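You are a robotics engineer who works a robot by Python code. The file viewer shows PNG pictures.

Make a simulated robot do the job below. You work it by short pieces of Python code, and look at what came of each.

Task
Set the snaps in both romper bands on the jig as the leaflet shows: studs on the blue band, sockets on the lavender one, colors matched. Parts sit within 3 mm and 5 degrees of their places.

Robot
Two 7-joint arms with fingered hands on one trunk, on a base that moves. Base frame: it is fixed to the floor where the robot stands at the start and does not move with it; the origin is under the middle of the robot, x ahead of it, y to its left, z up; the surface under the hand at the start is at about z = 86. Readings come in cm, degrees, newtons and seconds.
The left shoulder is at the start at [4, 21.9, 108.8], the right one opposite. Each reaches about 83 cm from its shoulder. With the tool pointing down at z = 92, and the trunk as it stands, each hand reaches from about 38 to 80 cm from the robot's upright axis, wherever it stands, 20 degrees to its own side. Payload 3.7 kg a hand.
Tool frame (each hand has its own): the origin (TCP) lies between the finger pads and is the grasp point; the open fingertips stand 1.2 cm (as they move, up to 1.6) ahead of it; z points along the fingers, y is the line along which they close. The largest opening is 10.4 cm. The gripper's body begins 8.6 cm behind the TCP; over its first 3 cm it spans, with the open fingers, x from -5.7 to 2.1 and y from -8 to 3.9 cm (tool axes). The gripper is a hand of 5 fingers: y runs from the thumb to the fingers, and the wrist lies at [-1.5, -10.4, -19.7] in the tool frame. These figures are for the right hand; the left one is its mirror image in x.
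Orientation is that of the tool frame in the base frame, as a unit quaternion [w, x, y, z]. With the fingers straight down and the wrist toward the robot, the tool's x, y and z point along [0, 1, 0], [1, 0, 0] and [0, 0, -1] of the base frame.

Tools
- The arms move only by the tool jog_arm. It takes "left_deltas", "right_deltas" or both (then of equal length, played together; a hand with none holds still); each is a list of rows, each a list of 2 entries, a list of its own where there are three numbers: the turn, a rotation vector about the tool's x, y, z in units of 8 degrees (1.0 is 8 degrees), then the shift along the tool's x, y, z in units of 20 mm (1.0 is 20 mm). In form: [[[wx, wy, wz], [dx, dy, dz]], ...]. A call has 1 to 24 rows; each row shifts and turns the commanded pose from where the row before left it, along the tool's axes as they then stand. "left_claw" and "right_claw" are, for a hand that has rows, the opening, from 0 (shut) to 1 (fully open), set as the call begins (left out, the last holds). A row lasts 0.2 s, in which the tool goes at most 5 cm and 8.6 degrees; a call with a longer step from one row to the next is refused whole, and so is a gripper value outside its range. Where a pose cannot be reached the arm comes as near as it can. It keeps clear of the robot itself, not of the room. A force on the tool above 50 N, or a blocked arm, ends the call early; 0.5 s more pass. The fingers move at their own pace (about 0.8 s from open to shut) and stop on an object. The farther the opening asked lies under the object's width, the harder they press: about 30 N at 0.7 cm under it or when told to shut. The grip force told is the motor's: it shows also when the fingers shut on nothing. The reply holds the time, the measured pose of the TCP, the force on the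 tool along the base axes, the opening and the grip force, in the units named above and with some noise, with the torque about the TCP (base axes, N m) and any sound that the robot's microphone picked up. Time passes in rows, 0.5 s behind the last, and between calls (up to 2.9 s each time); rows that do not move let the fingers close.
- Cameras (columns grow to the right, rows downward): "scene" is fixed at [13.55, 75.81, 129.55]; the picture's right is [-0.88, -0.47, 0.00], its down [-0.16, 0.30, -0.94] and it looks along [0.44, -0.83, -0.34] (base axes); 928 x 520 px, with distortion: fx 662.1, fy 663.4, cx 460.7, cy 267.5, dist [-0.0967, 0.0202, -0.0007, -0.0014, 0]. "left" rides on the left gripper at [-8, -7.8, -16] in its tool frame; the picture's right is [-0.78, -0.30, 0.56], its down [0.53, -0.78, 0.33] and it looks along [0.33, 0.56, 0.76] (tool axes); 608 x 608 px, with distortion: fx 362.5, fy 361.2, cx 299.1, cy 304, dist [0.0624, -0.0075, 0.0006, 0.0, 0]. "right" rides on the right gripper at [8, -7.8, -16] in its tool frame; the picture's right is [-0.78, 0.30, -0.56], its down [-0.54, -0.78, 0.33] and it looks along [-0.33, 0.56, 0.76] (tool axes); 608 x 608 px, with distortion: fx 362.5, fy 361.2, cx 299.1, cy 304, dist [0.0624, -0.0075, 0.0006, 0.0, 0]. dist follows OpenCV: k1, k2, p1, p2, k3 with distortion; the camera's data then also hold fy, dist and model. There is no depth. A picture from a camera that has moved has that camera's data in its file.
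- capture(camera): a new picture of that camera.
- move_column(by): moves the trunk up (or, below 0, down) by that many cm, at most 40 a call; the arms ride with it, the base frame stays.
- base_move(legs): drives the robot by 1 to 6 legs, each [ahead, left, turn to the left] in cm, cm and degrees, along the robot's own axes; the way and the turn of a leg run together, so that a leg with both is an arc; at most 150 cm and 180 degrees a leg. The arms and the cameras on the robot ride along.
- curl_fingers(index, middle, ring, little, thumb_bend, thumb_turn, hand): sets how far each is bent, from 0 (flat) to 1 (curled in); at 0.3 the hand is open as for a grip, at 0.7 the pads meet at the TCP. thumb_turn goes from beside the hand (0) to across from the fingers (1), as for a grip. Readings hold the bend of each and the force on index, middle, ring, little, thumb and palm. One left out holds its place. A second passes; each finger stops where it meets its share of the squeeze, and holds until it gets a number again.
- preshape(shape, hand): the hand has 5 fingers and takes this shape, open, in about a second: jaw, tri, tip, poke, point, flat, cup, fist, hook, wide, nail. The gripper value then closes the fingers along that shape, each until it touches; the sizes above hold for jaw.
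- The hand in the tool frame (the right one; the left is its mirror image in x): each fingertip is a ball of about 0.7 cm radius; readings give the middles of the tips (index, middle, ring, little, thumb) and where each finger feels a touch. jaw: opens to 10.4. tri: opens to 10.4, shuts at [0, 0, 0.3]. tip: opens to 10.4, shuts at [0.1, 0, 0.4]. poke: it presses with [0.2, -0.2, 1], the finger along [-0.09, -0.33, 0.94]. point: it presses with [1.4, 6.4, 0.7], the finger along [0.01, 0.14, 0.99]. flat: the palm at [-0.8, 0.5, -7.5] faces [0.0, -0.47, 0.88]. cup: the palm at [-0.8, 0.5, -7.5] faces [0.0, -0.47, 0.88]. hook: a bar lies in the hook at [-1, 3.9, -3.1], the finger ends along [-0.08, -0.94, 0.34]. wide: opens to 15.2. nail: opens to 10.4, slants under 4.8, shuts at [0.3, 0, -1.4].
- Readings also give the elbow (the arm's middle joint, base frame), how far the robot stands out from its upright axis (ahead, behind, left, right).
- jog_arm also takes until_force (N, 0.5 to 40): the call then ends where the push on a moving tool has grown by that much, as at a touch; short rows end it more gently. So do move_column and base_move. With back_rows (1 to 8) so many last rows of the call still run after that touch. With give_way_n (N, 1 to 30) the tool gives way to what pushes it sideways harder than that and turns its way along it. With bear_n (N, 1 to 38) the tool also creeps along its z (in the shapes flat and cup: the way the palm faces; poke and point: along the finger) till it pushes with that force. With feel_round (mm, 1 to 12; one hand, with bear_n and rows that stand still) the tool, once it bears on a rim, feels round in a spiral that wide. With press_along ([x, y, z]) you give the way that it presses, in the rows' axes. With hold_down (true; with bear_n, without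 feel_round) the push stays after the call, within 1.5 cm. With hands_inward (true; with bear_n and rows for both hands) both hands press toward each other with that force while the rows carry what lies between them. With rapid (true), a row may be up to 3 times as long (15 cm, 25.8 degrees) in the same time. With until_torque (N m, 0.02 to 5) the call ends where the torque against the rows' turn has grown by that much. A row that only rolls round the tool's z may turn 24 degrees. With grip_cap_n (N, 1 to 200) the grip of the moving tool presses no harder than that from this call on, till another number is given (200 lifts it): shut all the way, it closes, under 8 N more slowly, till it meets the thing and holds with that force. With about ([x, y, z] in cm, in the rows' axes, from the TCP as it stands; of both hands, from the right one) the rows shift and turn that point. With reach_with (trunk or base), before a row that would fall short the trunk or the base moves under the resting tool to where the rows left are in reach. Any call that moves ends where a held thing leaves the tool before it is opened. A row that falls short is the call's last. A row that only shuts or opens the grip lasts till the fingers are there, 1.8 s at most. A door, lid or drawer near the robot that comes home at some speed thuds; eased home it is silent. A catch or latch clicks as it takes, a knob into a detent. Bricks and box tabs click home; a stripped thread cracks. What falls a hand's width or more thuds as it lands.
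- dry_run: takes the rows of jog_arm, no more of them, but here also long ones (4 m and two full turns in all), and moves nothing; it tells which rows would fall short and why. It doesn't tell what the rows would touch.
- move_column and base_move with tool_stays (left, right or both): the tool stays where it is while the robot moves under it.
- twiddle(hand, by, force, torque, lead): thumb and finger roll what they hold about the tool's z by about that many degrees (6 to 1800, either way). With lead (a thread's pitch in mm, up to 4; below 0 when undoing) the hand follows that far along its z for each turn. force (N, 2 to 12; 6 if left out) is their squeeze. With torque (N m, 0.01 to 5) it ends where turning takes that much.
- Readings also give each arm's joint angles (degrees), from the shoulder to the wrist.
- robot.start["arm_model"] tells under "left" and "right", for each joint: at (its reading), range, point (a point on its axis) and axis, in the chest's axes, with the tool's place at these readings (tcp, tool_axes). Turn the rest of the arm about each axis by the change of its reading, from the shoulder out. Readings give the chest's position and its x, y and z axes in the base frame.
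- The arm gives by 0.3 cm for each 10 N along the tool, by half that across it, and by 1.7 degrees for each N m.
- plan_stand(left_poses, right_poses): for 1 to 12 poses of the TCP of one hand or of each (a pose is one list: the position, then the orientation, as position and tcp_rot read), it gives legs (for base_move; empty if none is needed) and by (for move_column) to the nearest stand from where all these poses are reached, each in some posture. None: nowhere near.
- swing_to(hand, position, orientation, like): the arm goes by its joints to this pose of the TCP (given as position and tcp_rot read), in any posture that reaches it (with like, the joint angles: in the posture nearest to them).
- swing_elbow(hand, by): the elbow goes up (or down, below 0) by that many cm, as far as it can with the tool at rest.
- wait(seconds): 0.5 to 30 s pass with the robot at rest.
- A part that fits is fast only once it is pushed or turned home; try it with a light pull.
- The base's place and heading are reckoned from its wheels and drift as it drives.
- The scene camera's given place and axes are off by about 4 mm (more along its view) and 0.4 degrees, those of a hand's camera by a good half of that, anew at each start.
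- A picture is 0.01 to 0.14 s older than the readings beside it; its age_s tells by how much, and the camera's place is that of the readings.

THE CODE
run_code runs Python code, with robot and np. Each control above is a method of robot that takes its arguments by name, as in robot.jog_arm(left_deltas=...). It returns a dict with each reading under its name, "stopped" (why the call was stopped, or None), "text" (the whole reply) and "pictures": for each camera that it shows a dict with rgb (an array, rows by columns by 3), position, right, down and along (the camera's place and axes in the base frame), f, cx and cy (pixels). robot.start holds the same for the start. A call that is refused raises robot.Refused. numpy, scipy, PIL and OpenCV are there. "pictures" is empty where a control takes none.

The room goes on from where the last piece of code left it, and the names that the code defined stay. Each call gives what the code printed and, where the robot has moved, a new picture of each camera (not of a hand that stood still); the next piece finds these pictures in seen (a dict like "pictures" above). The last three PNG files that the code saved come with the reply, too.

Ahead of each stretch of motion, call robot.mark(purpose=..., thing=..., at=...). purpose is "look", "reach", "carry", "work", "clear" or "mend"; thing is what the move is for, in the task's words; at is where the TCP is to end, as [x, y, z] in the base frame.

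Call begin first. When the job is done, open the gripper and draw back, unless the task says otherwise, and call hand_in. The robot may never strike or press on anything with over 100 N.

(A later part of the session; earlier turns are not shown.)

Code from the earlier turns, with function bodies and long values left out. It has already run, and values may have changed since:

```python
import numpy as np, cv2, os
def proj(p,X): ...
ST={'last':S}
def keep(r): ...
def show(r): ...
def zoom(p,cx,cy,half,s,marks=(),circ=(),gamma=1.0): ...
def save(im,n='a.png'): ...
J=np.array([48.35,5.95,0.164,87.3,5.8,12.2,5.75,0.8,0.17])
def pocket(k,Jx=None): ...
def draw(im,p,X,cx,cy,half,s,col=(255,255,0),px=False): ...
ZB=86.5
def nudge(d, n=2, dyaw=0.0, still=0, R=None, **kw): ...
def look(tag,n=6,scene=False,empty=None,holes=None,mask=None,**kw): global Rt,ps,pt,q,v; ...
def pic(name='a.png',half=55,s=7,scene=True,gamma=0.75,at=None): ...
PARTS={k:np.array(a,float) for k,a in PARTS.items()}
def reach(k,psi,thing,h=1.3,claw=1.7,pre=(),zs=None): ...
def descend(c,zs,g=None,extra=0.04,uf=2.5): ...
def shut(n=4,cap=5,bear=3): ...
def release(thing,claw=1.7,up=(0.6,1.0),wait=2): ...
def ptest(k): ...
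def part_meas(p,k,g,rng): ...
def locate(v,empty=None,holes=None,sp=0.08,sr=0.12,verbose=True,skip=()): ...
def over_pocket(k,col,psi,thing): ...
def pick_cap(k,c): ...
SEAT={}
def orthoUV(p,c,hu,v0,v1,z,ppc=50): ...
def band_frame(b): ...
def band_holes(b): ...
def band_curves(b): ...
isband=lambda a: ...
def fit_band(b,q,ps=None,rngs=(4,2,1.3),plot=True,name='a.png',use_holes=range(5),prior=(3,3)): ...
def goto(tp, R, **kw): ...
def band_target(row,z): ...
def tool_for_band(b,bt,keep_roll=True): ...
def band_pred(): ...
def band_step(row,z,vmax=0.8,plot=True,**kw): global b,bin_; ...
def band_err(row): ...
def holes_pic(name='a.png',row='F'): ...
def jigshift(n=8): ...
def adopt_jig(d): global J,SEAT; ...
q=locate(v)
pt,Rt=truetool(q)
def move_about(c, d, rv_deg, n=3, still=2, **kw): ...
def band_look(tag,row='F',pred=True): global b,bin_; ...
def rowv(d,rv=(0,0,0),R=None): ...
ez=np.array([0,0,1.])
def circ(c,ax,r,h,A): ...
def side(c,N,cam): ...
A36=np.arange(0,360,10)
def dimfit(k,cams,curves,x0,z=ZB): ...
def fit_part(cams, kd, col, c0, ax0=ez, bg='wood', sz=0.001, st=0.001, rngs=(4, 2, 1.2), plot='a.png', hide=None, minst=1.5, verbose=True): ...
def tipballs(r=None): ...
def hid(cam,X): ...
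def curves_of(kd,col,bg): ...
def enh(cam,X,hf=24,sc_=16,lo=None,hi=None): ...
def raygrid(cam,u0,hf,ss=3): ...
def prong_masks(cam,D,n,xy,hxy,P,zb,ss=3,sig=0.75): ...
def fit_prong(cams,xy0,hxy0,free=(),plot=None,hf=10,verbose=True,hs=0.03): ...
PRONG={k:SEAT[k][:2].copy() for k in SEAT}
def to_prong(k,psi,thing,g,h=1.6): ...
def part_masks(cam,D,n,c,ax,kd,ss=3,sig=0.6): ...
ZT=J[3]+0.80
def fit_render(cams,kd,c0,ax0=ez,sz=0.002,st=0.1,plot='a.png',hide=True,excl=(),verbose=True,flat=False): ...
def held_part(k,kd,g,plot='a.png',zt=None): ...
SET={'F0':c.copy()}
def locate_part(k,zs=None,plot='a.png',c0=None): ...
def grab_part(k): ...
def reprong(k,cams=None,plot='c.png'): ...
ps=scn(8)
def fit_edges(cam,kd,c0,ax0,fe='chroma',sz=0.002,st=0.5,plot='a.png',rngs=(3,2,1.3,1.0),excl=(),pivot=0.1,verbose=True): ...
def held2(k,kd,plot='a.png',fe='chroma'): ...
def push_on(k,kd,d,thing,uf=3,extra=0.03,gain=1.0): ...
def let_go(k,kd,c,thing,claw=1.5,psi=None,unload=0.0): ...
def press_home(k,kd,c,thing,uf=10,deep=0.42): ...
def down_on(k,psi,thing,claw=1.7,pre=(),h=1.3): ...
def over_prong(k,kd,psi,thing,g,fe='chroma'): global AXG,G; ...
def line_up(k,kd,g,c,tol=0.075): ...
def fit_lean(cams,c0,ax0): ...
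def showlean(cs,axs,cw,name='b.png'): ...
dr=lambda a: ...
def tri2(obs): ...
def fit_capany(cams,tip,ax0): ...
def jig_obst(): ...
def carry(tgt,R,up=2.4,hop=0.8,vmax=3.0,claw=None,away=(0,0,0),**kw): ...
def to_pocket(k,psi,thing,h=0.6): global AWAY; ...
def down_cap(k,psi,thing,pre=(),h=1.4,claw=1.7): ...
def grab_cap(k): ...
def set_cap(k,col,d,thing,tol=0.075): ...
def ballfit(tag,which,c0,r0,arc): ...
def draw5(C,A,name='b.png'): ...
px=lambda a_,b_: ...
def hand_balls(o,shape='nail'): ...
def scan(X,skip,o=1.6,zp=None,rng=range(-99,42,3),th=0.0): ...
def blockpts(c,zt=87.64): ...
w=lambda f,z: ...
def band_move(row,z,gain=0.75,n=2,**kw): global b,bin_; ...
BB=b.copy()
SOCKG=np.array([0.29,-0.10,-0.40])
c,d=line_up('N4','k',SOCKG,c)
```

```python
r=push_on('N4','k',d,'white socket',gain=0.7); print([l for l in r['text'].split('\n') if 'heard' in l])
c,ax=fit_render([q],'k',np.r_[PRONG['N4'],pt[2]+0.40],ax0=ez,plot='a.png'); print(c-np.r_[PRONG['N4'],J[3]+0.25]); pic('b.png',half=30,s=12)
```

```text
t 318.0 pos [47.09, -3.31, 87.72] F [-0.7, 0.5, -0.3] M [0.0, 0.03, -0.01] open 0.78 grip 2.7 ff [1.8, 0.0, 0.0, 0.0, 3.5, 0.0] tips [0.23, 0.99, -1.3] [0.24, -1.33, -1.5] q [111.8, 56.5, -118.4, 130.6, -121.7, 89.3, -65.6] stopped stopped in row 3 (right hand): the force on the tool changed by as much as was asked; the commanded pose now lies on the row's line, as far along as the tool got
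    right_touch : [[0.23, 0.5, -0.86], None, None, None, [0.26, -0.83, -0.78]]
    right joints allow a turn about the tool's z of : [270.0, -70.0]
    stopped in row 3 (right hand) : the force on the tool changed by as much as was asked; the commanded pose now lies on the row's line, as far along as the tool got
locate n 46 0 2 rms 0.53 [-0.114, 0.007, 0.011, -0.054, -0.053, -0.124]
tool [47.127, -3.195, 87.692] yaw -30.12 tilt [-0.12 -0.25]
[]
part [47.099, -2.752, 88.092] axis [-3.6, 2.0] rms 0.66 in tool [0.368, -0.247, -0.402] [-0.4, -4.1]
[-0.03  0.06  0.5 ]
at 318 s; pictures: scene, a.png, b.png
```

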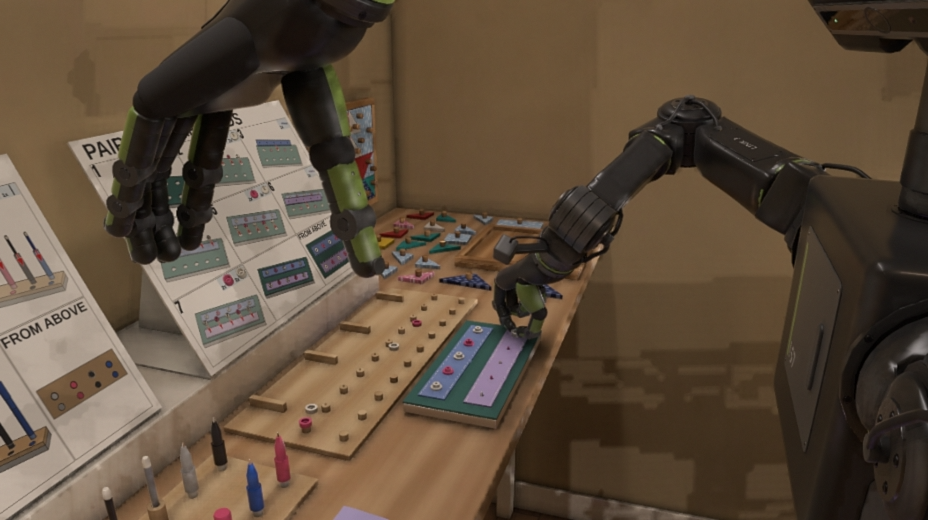

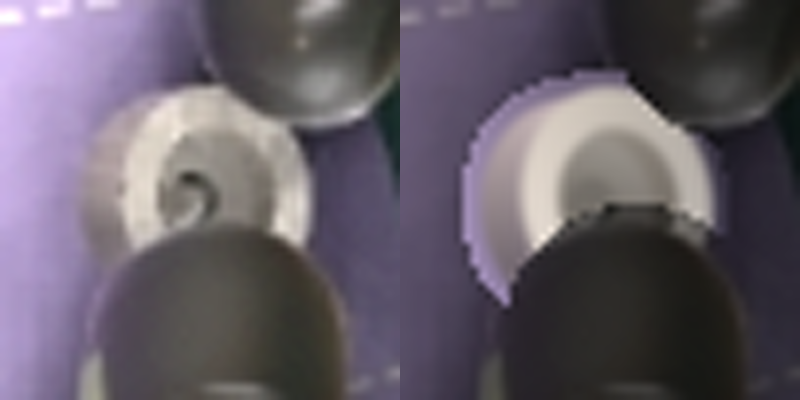

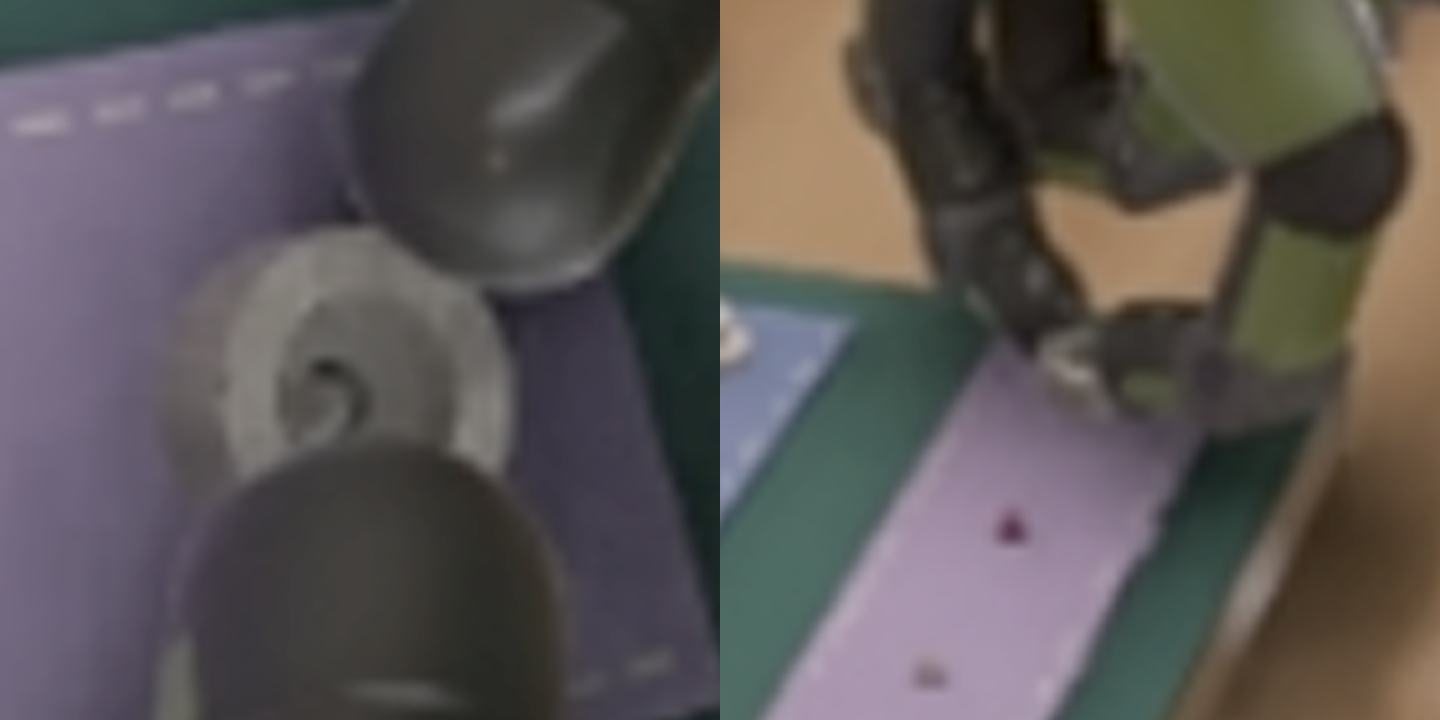

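```python
dd=np.r_[(PRONG['N4']-c[:2])*0.4,0]
r=keep(robot.jog_arm(right_deltas=[rowv(dd+[0,0,-0.2]),rowv([0,0,-0.18]),rowv([0,0,-0.14])],until_force=4)); show(r); print([l for l in r['text'].split('\n') if 'heard' in l])
look('N4 down2',n=10,scene=True)
c,ax=fit_render([q],'k',np.r_[PRONG['N4'],pt[2]+0.40],ax0=ez,plot='a.png'); print(c-np.r_[PRONG['N4'],J[3]+0.25]); pic('b.png',half=30,s=12)
```

```text
t 319.4 pos [47.01, -3.25, 87.5] F [-2.2, 1.0, 1.1] M [0.04, -0.02, -0.01] open 0.78 grip 3.2 ff [1.2, 0.1, 0.1, 0.0, 4.6, 0.1] tips [0.23, 0.99, -1.3] [0.29, -1.23, -1.48] q [111.5, 56.4, -118.4, 130.5, -122.0, 89.2, -65.5] stopped stopped in row 3 (right hand): the force on the tool changed by as much as was asked; the commanded pose now lies on the row's line, as far along as the tool got
    right_touch : [[0.23, 0.47, -0.84], None, None, None, [0.18, -0.91, -0.79]]
    right joints allow a turn about the tool's z of : [270.0, -70.0]
    heard : snap
    stopped in row 3 (right hand) : the force on the tool changed by as much as was asked; the commanded pose now lies on the row's line, as far along as the tool got
['heard: snap']
locate n 46 0 2 rms 0.49 [0.035, 0.108, 0.012, 0.046, -0.017, -0.08]
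tool [47.099, -3.189, 87.516] yaw -30.02 tilt [-0.04 -0.24]
part [47.013, -2.672, 87.916] axis [7.2, 0.4] rms 0.57 in tool [0.403, -0.332, -0.402] [3.7, 6.1]
[-0.12  0.14  0.32]
at 319 s; pictures: scene, a.png, b.png
```

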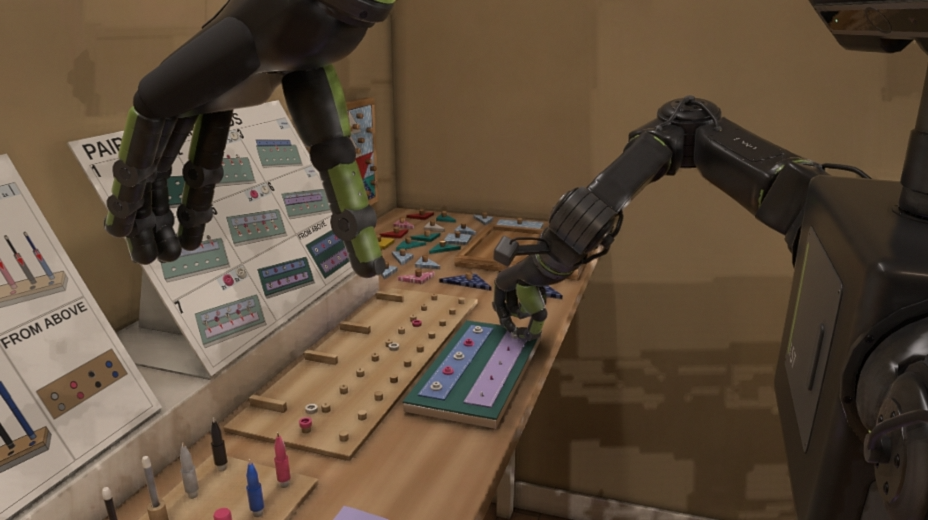

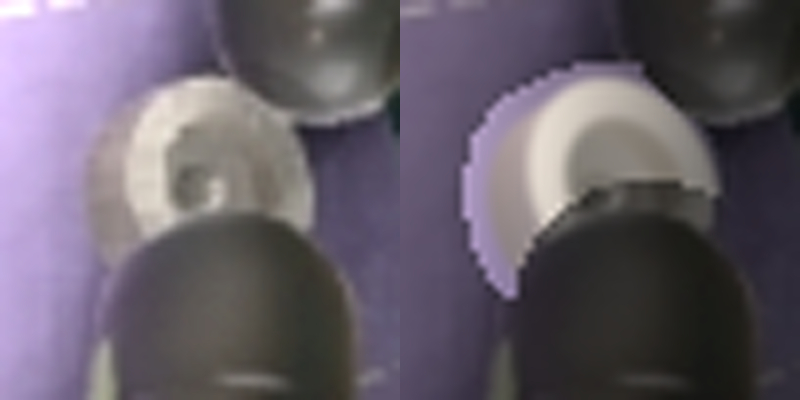

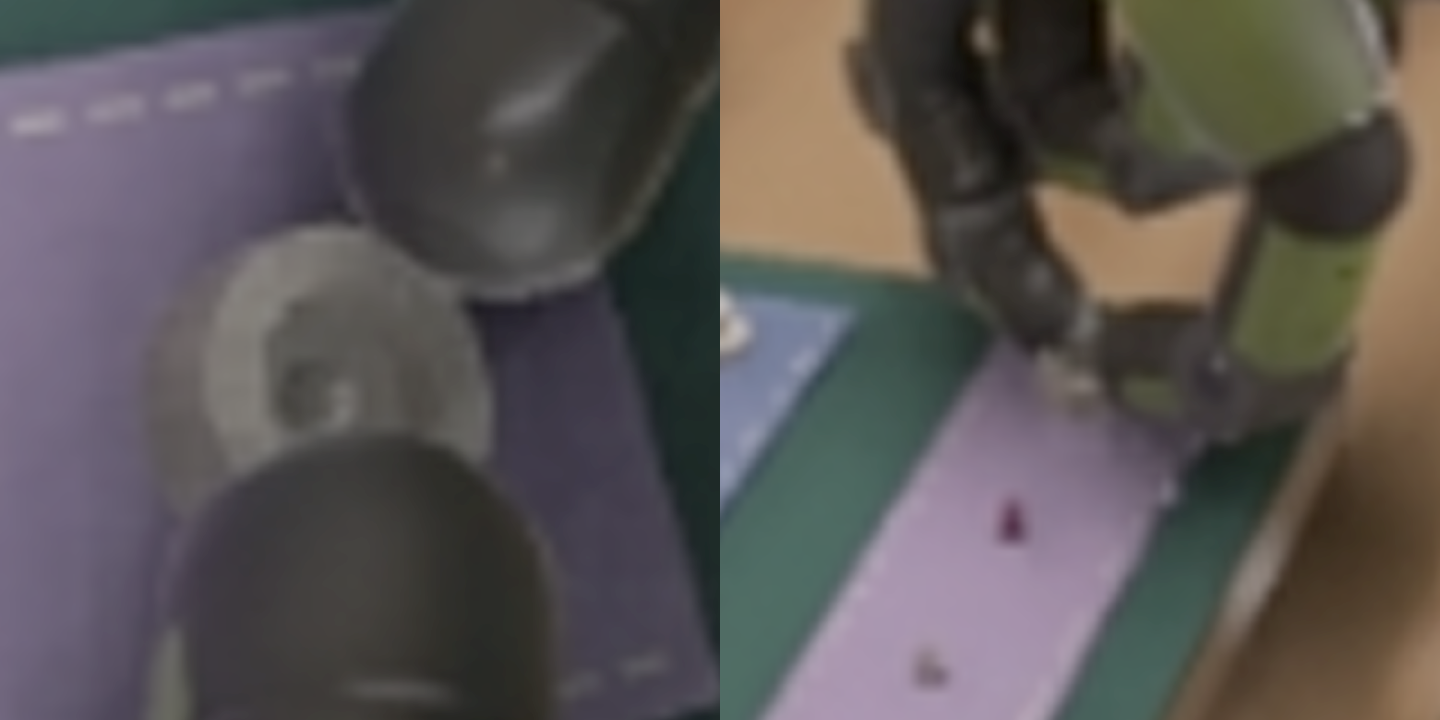

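```python
def check_set(P,kd='k'):
    look(P+' done',n=10,scene=True); c,ax=fit_render([q,ps],kd,np.r_[PRONG[P],J[3]+0.28],sz=0.1,st=0.1,plot='a.png'); print('from pocket',np.round(c-pocket(P),3),'over band',round(c[2]-J[3]-0.25,3)); pic('b.png',at=c+[0,0,0.3],half=35,s=10); SET[P]=c.copy(); return c,ax
r=release('white socket',claw=1.9,up=(0.6,0.8),wait=1)
c,ax=check_set('N4')
```

```text
t 321.1 pos [47.2, -3.32, 89.02] F [-0.2, 0.5, 0.1] M [-0.02, 0.01, 0.01] open 1.85 grip 0.0 ff [0.0, 0.0, 0.0, 0.0, 0.0, 0.0] tips [0.24, 1.69, -1.35] [0.24, -1.86, -1.5] q [113.1, 56.9, -117.1, 130.4, -119.9, 90.1, -67.0] stopped None
    right joints allow a turn about the tool's z of : [270.0, -70.0]
locate n 46 0 2 rms 0.59 [-0.028, 0.03, 0.012, -0.065, 0.021, -0.002]
tool [47.238, -3.286, 88.857] yaw -30.03 tilt [-0.05 -0.2 ]
part [47.125, -2.824, 87.652] axis [0.2, 0.2] rms 0.62 in tool [0.347, -0.33, 1.204] [0.1, 0.1]
from pocket [ 0.07 -0.04  0.31] over band 0.06
at 321 s; pictures: scene, right, a.png, b.png
```

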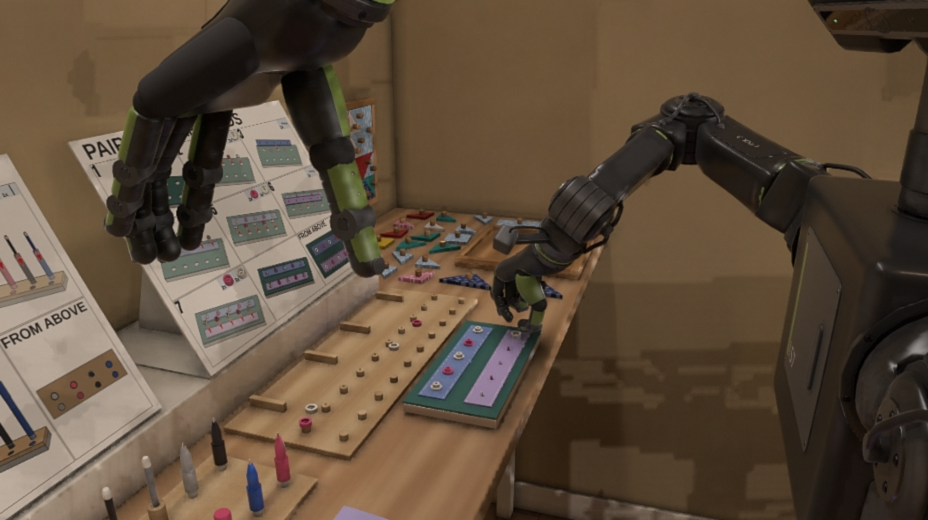

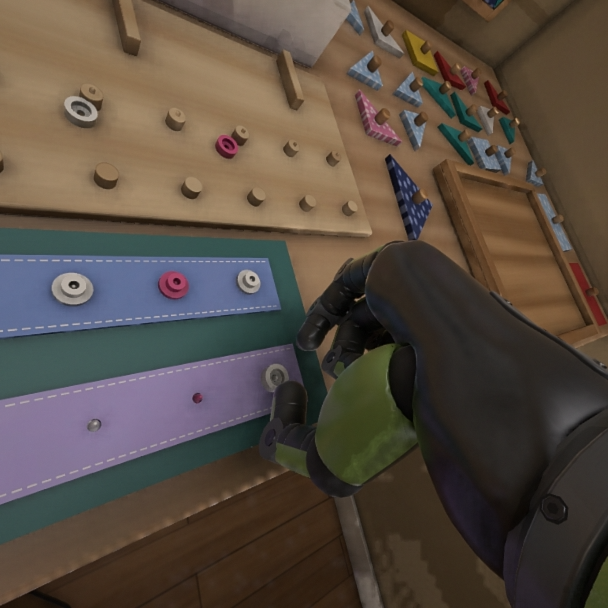

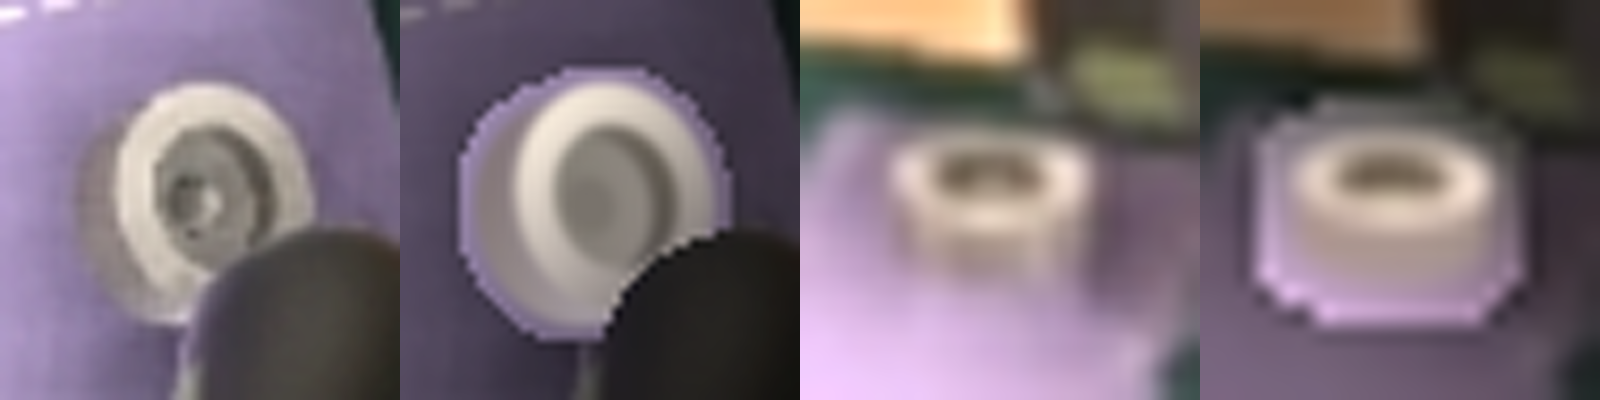

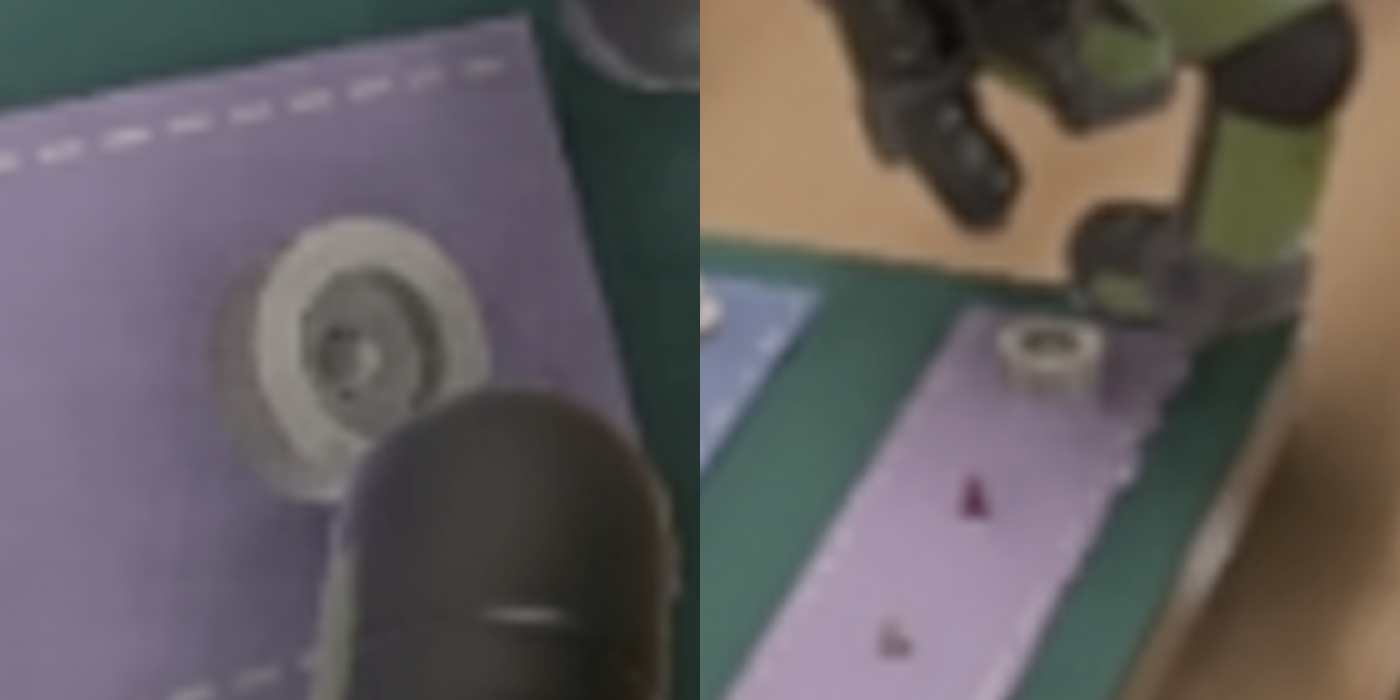

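```python
GRIP=np.array([0.15,-0.08,-0.46])
r=reach('kp0',5.8,'pink socket',claw=1.9,h=1.5); look('kp0 above',skip=['kp0']); c=locate_part('kp0',plot='c.png'); print(c[:2]-PARTS['kp0']); pic('b.png')
```

```text
t 322.8 pos [63.03, -1.66, 87.43] F [0.2, 0.2, -0.5] M [0.01, 0.02, -0.02] open 1.85 grip 0.1 ff [0.0, 0.0, 0.1, 0.0, 0.0, 0.0] tips [0.24, 1.69, -1.35] [0.28, -1.7, -1.49] q [106.4, 51.4, -116.1, 95.0, -112.4, 51.9, -122.4] stopped None
    right joints allow a turn about the tool's z of : [130.0, -20.0]
locate n 22 0 1 rms 0.71 [-0.062, -0.176, 0.066, -0.032, 0.0, 0.029]
tool [63.113, -1.877, 87.484] yaw 5.74 tilt [0.09 0.04]
part [63.016, -1.731, 86.5] axis [0.0, 0.0] rms 0.61 in tool [0.154, -0.083, 0.984] [0.0, 0.1]
[-0.02  0.01]
at 323 s; pictures: scene, right, c.png, b.png
```

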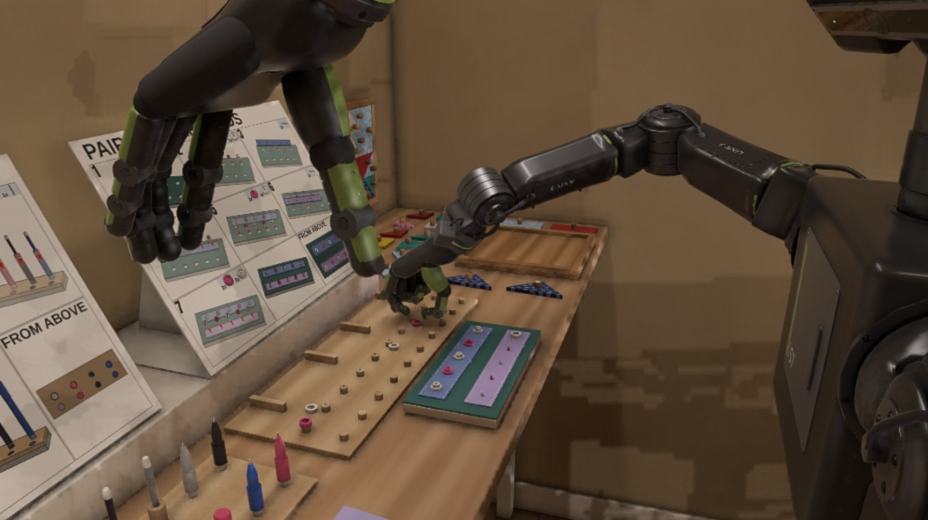

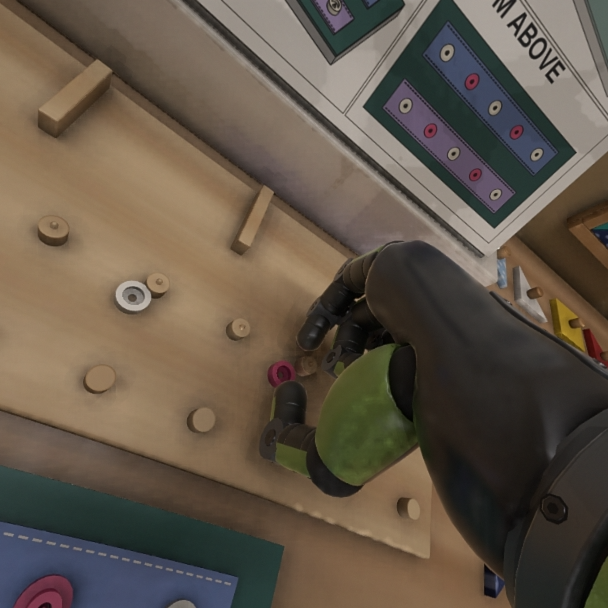

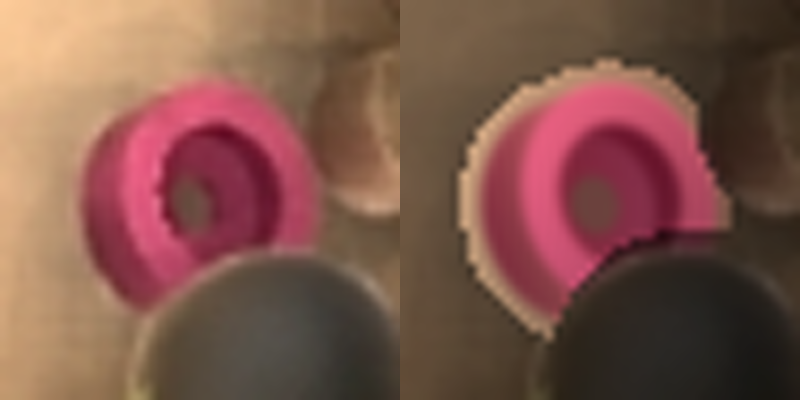

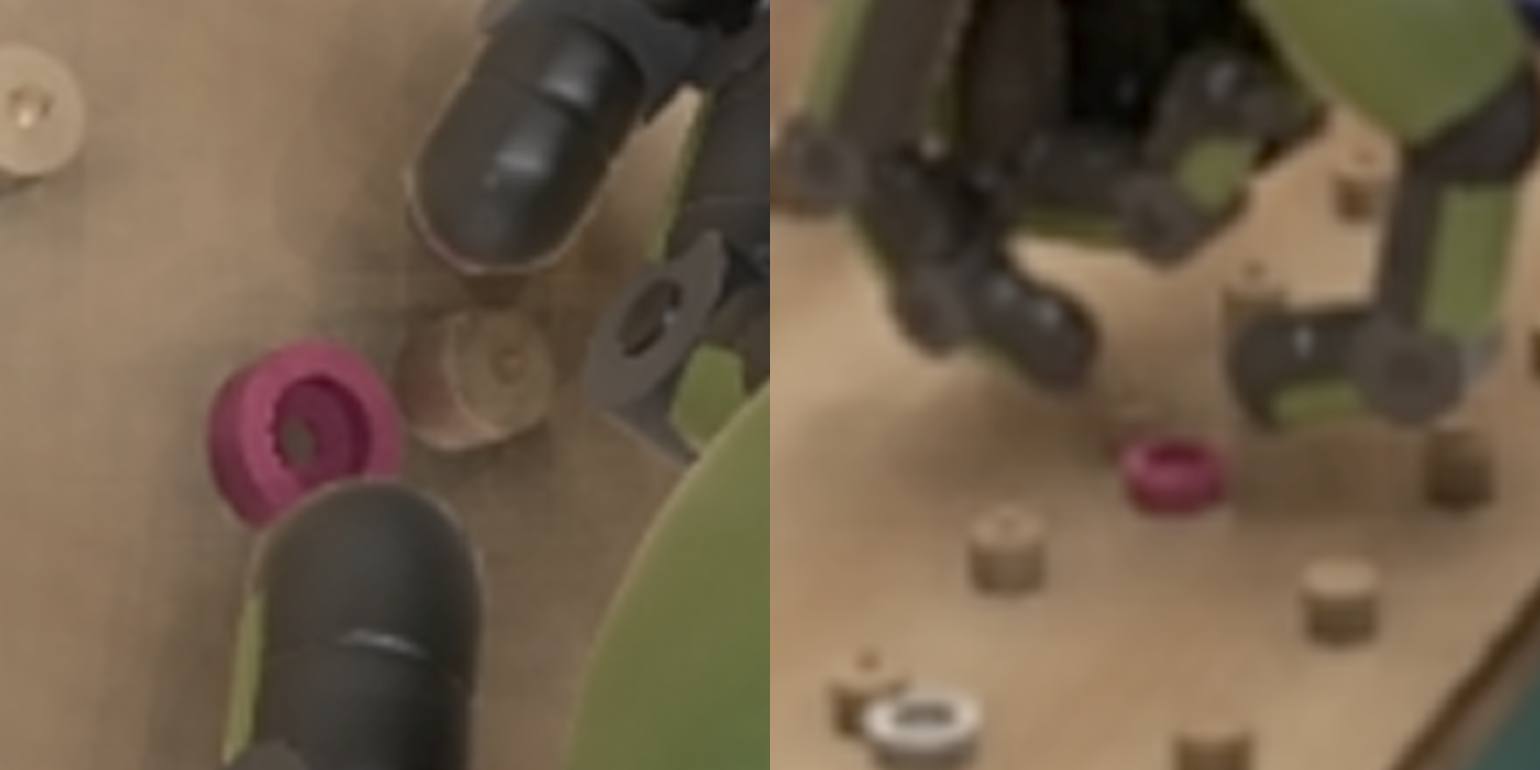

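```python
PARTS['kp0']=c[:2].copy()
r=descend(c,ZB,extra=0.0,uf=3); look('kp0 down',skip=['kp0']); c=locate_part('kp0'); pic('b.png')
```

```text
move [-0.    0.01 -1.44]
t 323.8 pos [63.12, -1.83, 86.14] F [0.2, 0.4, 1.1] M [0.03, -0.01, -0.02] open 1.88 grip 0.0 ff [1.1, 0.1, 0.0, 0.0, 0.0, 0.0] tips [0.26, 1.66, -1.43] [0.28, -1.7, -1.49] q [104.8, 51.3, -116.4, 94.9, -114.3, 50.7, -121.0] stopped None
    right_touch : [[0.67, 1.32, -0.6], None, None, None, None]
    right joints allow a turn about the tool's z of : [130.0, -20.0]
locate n 21 0 1 rms 0.77 [0.061, -0.194, -0.004, -0.028, -0.048, 0.033]
tool [63.109, -1.894, 86.094] yaw 5.65 tilt [0.1  0.05]
part [63.019, -1.742, 86.5] axis [0.0, -0.0] rms 0.72 in tool [0.161, -0.073, -0.406] [0.0, 0.1]
at 324 s; pictures: scene, right, a.png, b.png
```

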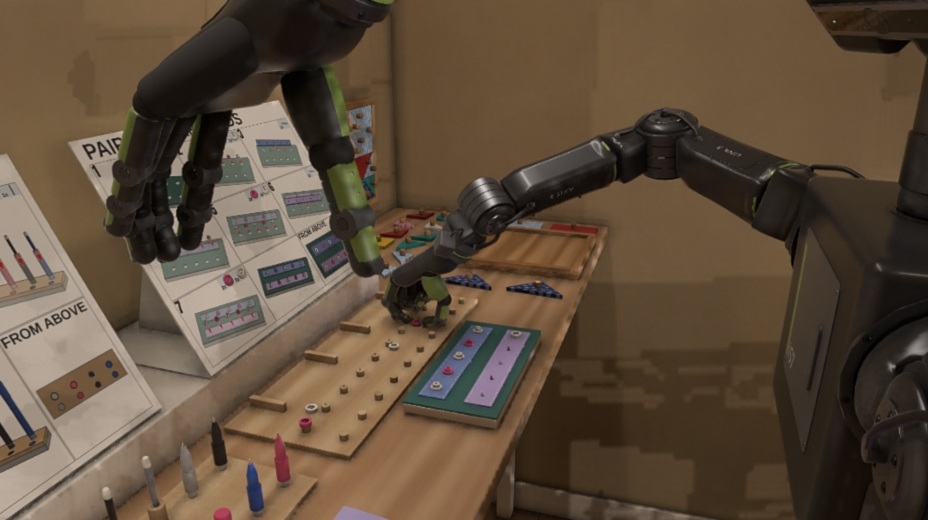

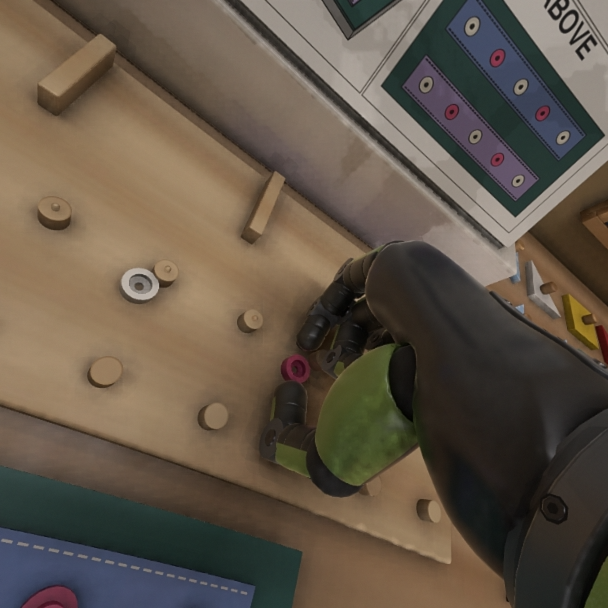

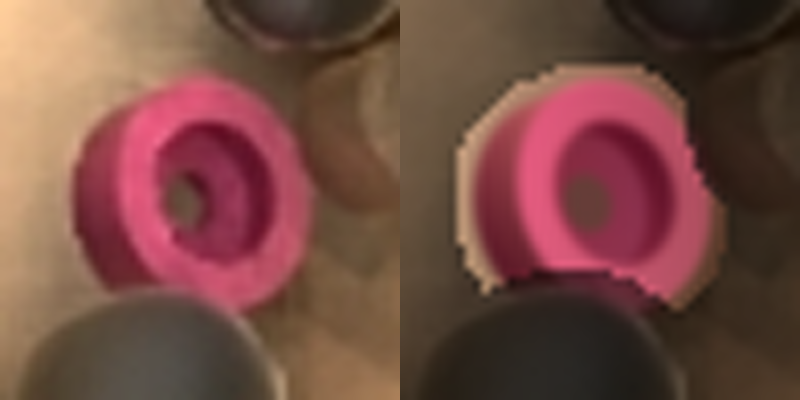

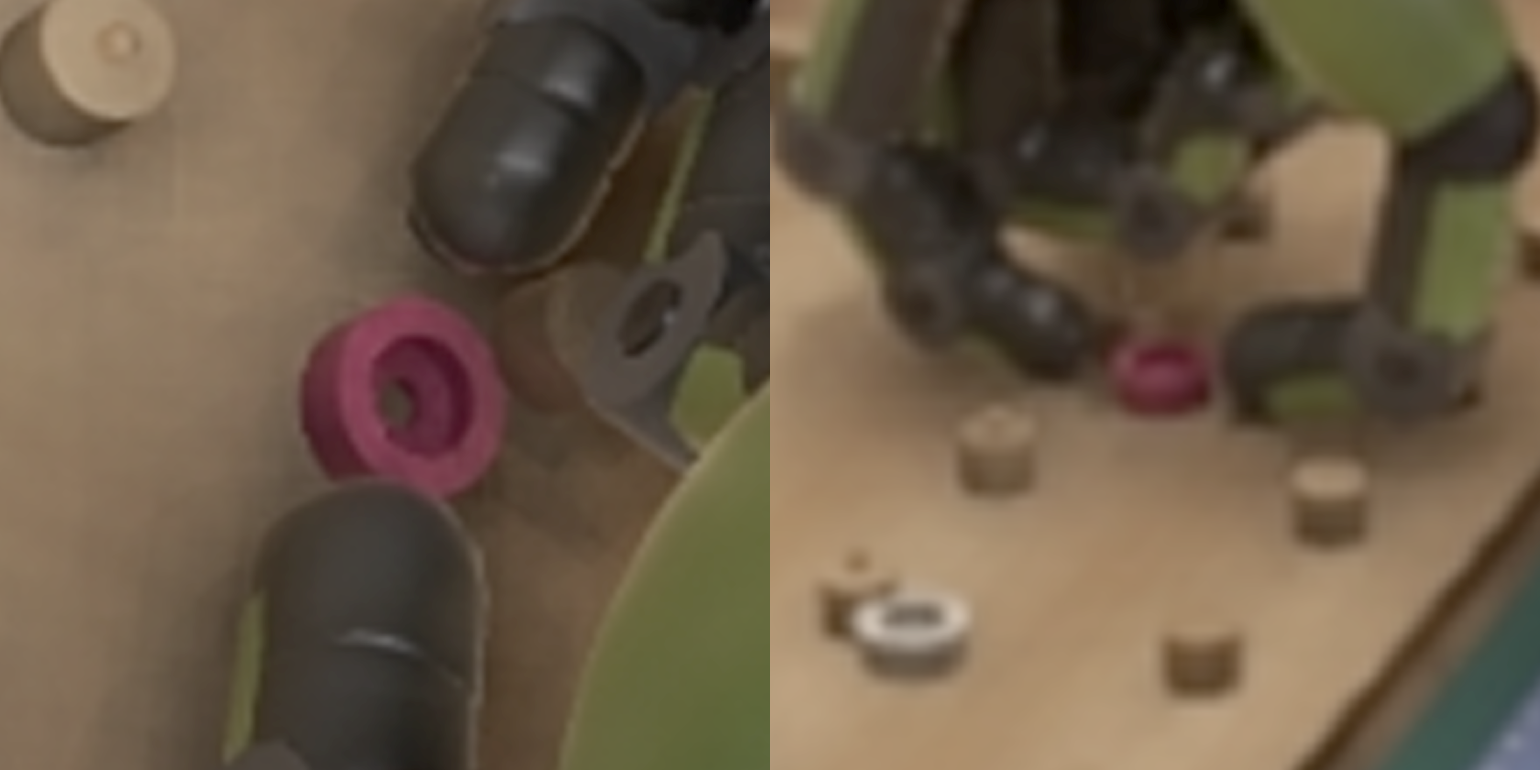

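```python
def sock_z(o): return float(np.clip(-0.45+(0.99-o)*1.5,-0.45,-0.13))
def held_sock(P,plot='a.png',z=None,both=True):
    o=ST['last']['right_opening']; z=sock_z(o) if z is None else z; g=np.array([0.24,-0.14,z])
    ex=[(np.r_[PRONG[P],J[3]+h],0.3) for h in (0.25,0.5)]
    c,ax=fit_render([q],'k',pt+Rt@g,excl=ex,plot=plot,st=0.2)
    if both:
        u=proj(ps,c+0.25*ez)[0]; a=zoom(ps,u[0],u[1],14,24,gamma=0.6); a2=a.copy()
        draw(a,ps,circ(c,ax,0.718,0.512,A36)[0],u[0],u[1],14,24); draw(a,ps,circ(c,ax,0.718,0,A36)[0],u[0],u[1],14,24,(0,255,255)); save(np.hstack([a,a2]),'d.png')
    d=np.r_[PRONG[P]-c[:2],ZT-c[2]]; print('  to tip',np.round(d,3)); return c,ax,d
r=shut(cap=3)
if not (0.8<r['right_opening']<1.35 and r['right_finger forces'][0]>1.5 and r['right_finger forces'][4]>1.5): raise RuntimeError('not held')
del PARTS['kp0']; SOCKG=np.array([0.22,-0.12,-0.3])
r=to_prong('N3',0,'pink socket',SOCKG,h=2.0); look('N3 above',n=10,scene=True)
PRONG['N3']=reprong('N3'); print(PRONG['N3']-SEAT['N3'][:2])
c,ax,d=held_sock('N3')
c2,ax2=fit_render([q,ps],'k',c,ax0=ax,sz=0.3,st=0.2,plot='b.png')
```

```text
t 325.5 pos [63.11, -1.78, 86.09] F [0.1, 0.3, 3.0] M [0.02, -0.02, -0.03] open 0.96 grip 3.1 ff [3.8, 0.0, 0.0, 0.1, 2.5, 0.0] tips [0.35, 1.05, -1.35] [0.22, -1.38, -1.52] q [104.6, 51.2, -116.4, 94.8, -114.4, 50.6, -120.8] stopped None
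    right_mean force : [-0.05, -0.5, 3.02]
    right_touch : [[0.39, 0.9, -0.99], None, None, None, [0.19, -0.76, -1.22]]
    right joints allow a turn about the tool's z of : [130.0, -20.0]
t 328.0 pos [46.64, 1.03, 89.86] F [0.8, 0.0, 0.3] M [0.0, 0.06, 0.0] open 0.92 grip 3.5 ff [1.4, 0.0, 0.1, 0.1, 1.3, 0.0] tips [0.35, 1.05, -1.35] [0.22, -1.38, -1.52] q [113.7, 60.6, -114.9, 133.7, -122.4, 74.7, -92.5] stopped None
    right_touch : [[0.07, 0.48, -1.02], None, None, None, [0.13, -0.84, -0.74]]
    right joints allow a turn about the tool's z of : [300.0, -50.0]
locate n 38 0 1 rms 0.83 [0.02, -0.013, 0.005, -0.303, 0.151, -0.059]
tool [46.548, 1.124, 89.907] yaw 0.04 tilt [-0.03 -0.25]
prong [46.419, 1.351] hole [46.436, 1.327] rel [-0.017, 0.024] {} rms 0.56
   prong - pocket [ 0.05 -0.01]
[-0.   -0.04]
part [46.423, 1.318, 90.251] axis [-5.2, 0.3] rms 1.02 in tool [0.193, -0.125, -0.345] [0.0, -5.3]
  to tip [-0.    0.03 -2.11]
part [46.518, 1.233, 90.088] axis [-6.4, 0.8] rms 1.13 in tool [0.109, -0.03, -0.182] [0.6, -6.5]
at 328 s; pictures: scene, right, a.png, d.png, b.png
```

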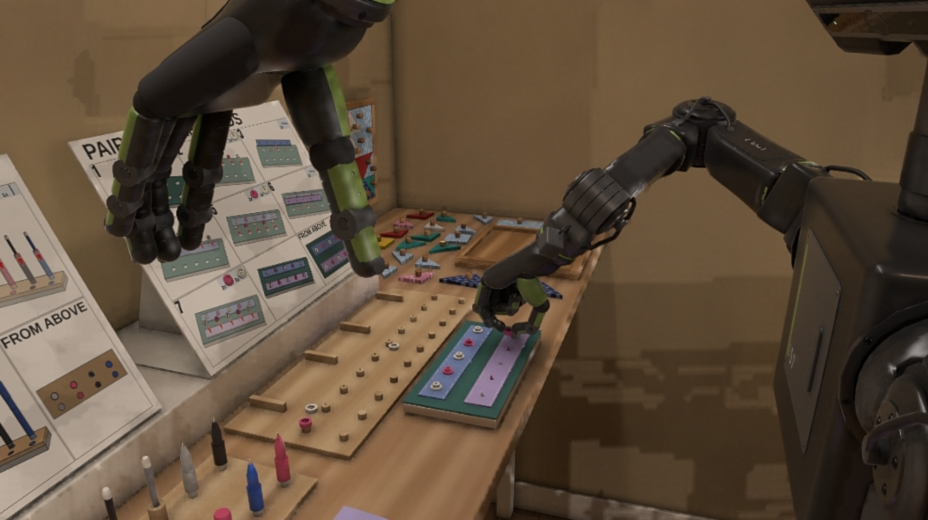

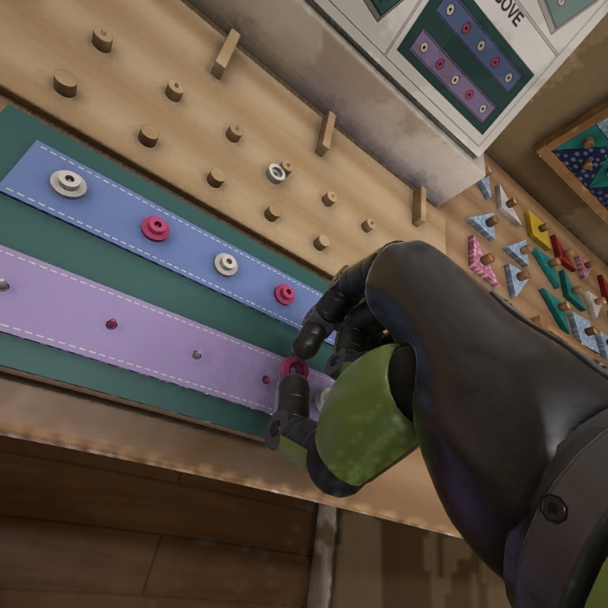

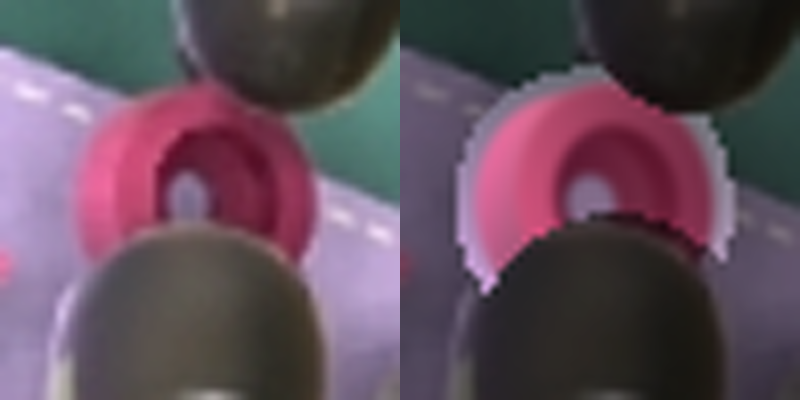

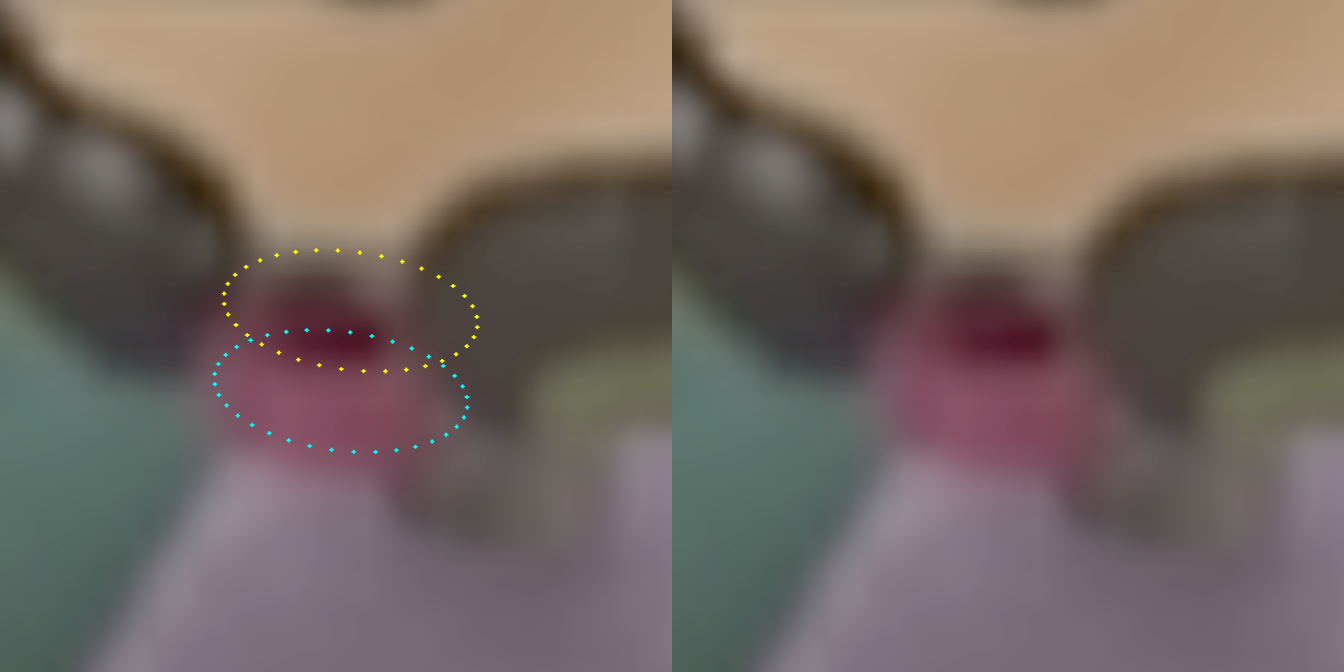

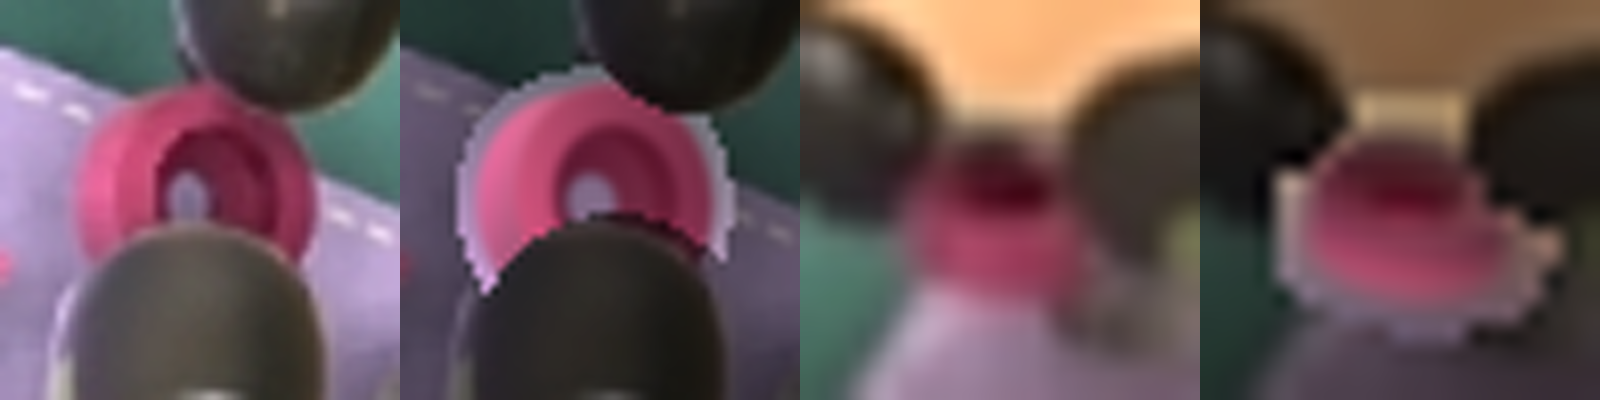

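```python
c,ax,d=held_sock('N3',z=-0.24,both=False)
r=nudge(np.r_[PRONG['N3']-c[:2],ZT+0.18-c[2]],n=3,until_force=3)
look('N3 low',n=10,scene=True); c,ax,d=held_sock('N3',z=-0.2)
c2,ax2=fit_render([q,ps],'k',c,ax0=ax,sz=0.3,st=0.2,plot='b.png'); print(np.r_[PRONG['N3'],ZT]-c2)
def bore_pic(P,c,ax,name='c.png'):
    u=proj(q,c+0.2*ax)[0]; a=zoom(q,u[0],u[1],16,20,gamma=0.6); a2=a.copy()
    draw(a,q,circ(c,ax,0.182,0.2,A36)[0],u[0],u[1],16,20); draw(a,q,circ(c,ax,0.182,0.0,A36)[0],u[0],u[1],16,20,(0,255,255)); draw(a,q,np.r_[PRONG[P],ZT],u[0],u[1],16,20,(0,255,0)); save(np.hstack([a,a2]),name)
bore_pic('N3',c,ax)
```

```text
part [46.478, 1.266, 90.146] axis [-5.4, 0.4] rms 1.01 in tool [0.141, -0.07, -0.24] [0.1, -5.5]
  to tip [-0.06  0.09 -2.  ]
t 329.2 pos [46.39, 1.05, 87.96] F [0.6, -0.1, 0.2] M [0.03, 0.03, 0.0] open 0.82 grip 2.7 ff [2.1, 0.0, 0.1, 0.0, 2.2, 0.0] tips [0.24, 1.07, -1.28] [0.33, -1.24, -1.48] q [110.9, 60.5, -116.1, 133.9, -126.0, 73.7, -90.8] stopped None
    right_touch : [[0.2, 0.63, -0.91], None, None, None, [0.01, -0.76, -0.84]]
    right joints allow a turn about the tool's z of : [300.0, -50.0]
locate n 18 0 1 rms 0.71 [-0.047, 0.004, -0.066, 0.018, 0.029, -0.191]
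tool [46.433, 1.088, 87.831] yaw 0.16 tilt [0.06 0.01]
part [46.381, 1.249, 88.031] axis [-3.8, 2.3] rms 0.81 in tool [0.162, -0.051, -0.2] [2.3, -3.7]
  to tip [0.04 0.1  0.11]
part [46.305, 1.321, 88.194] axis [-4.7, 2.9] rms 0.87 in tool [0.234, -0.126, -0.362] [3.0, -4.6]
[ 0.11  0.03 -0.05]
at 329 s; pictures: scene, right, d.png, b.png, c.png
```

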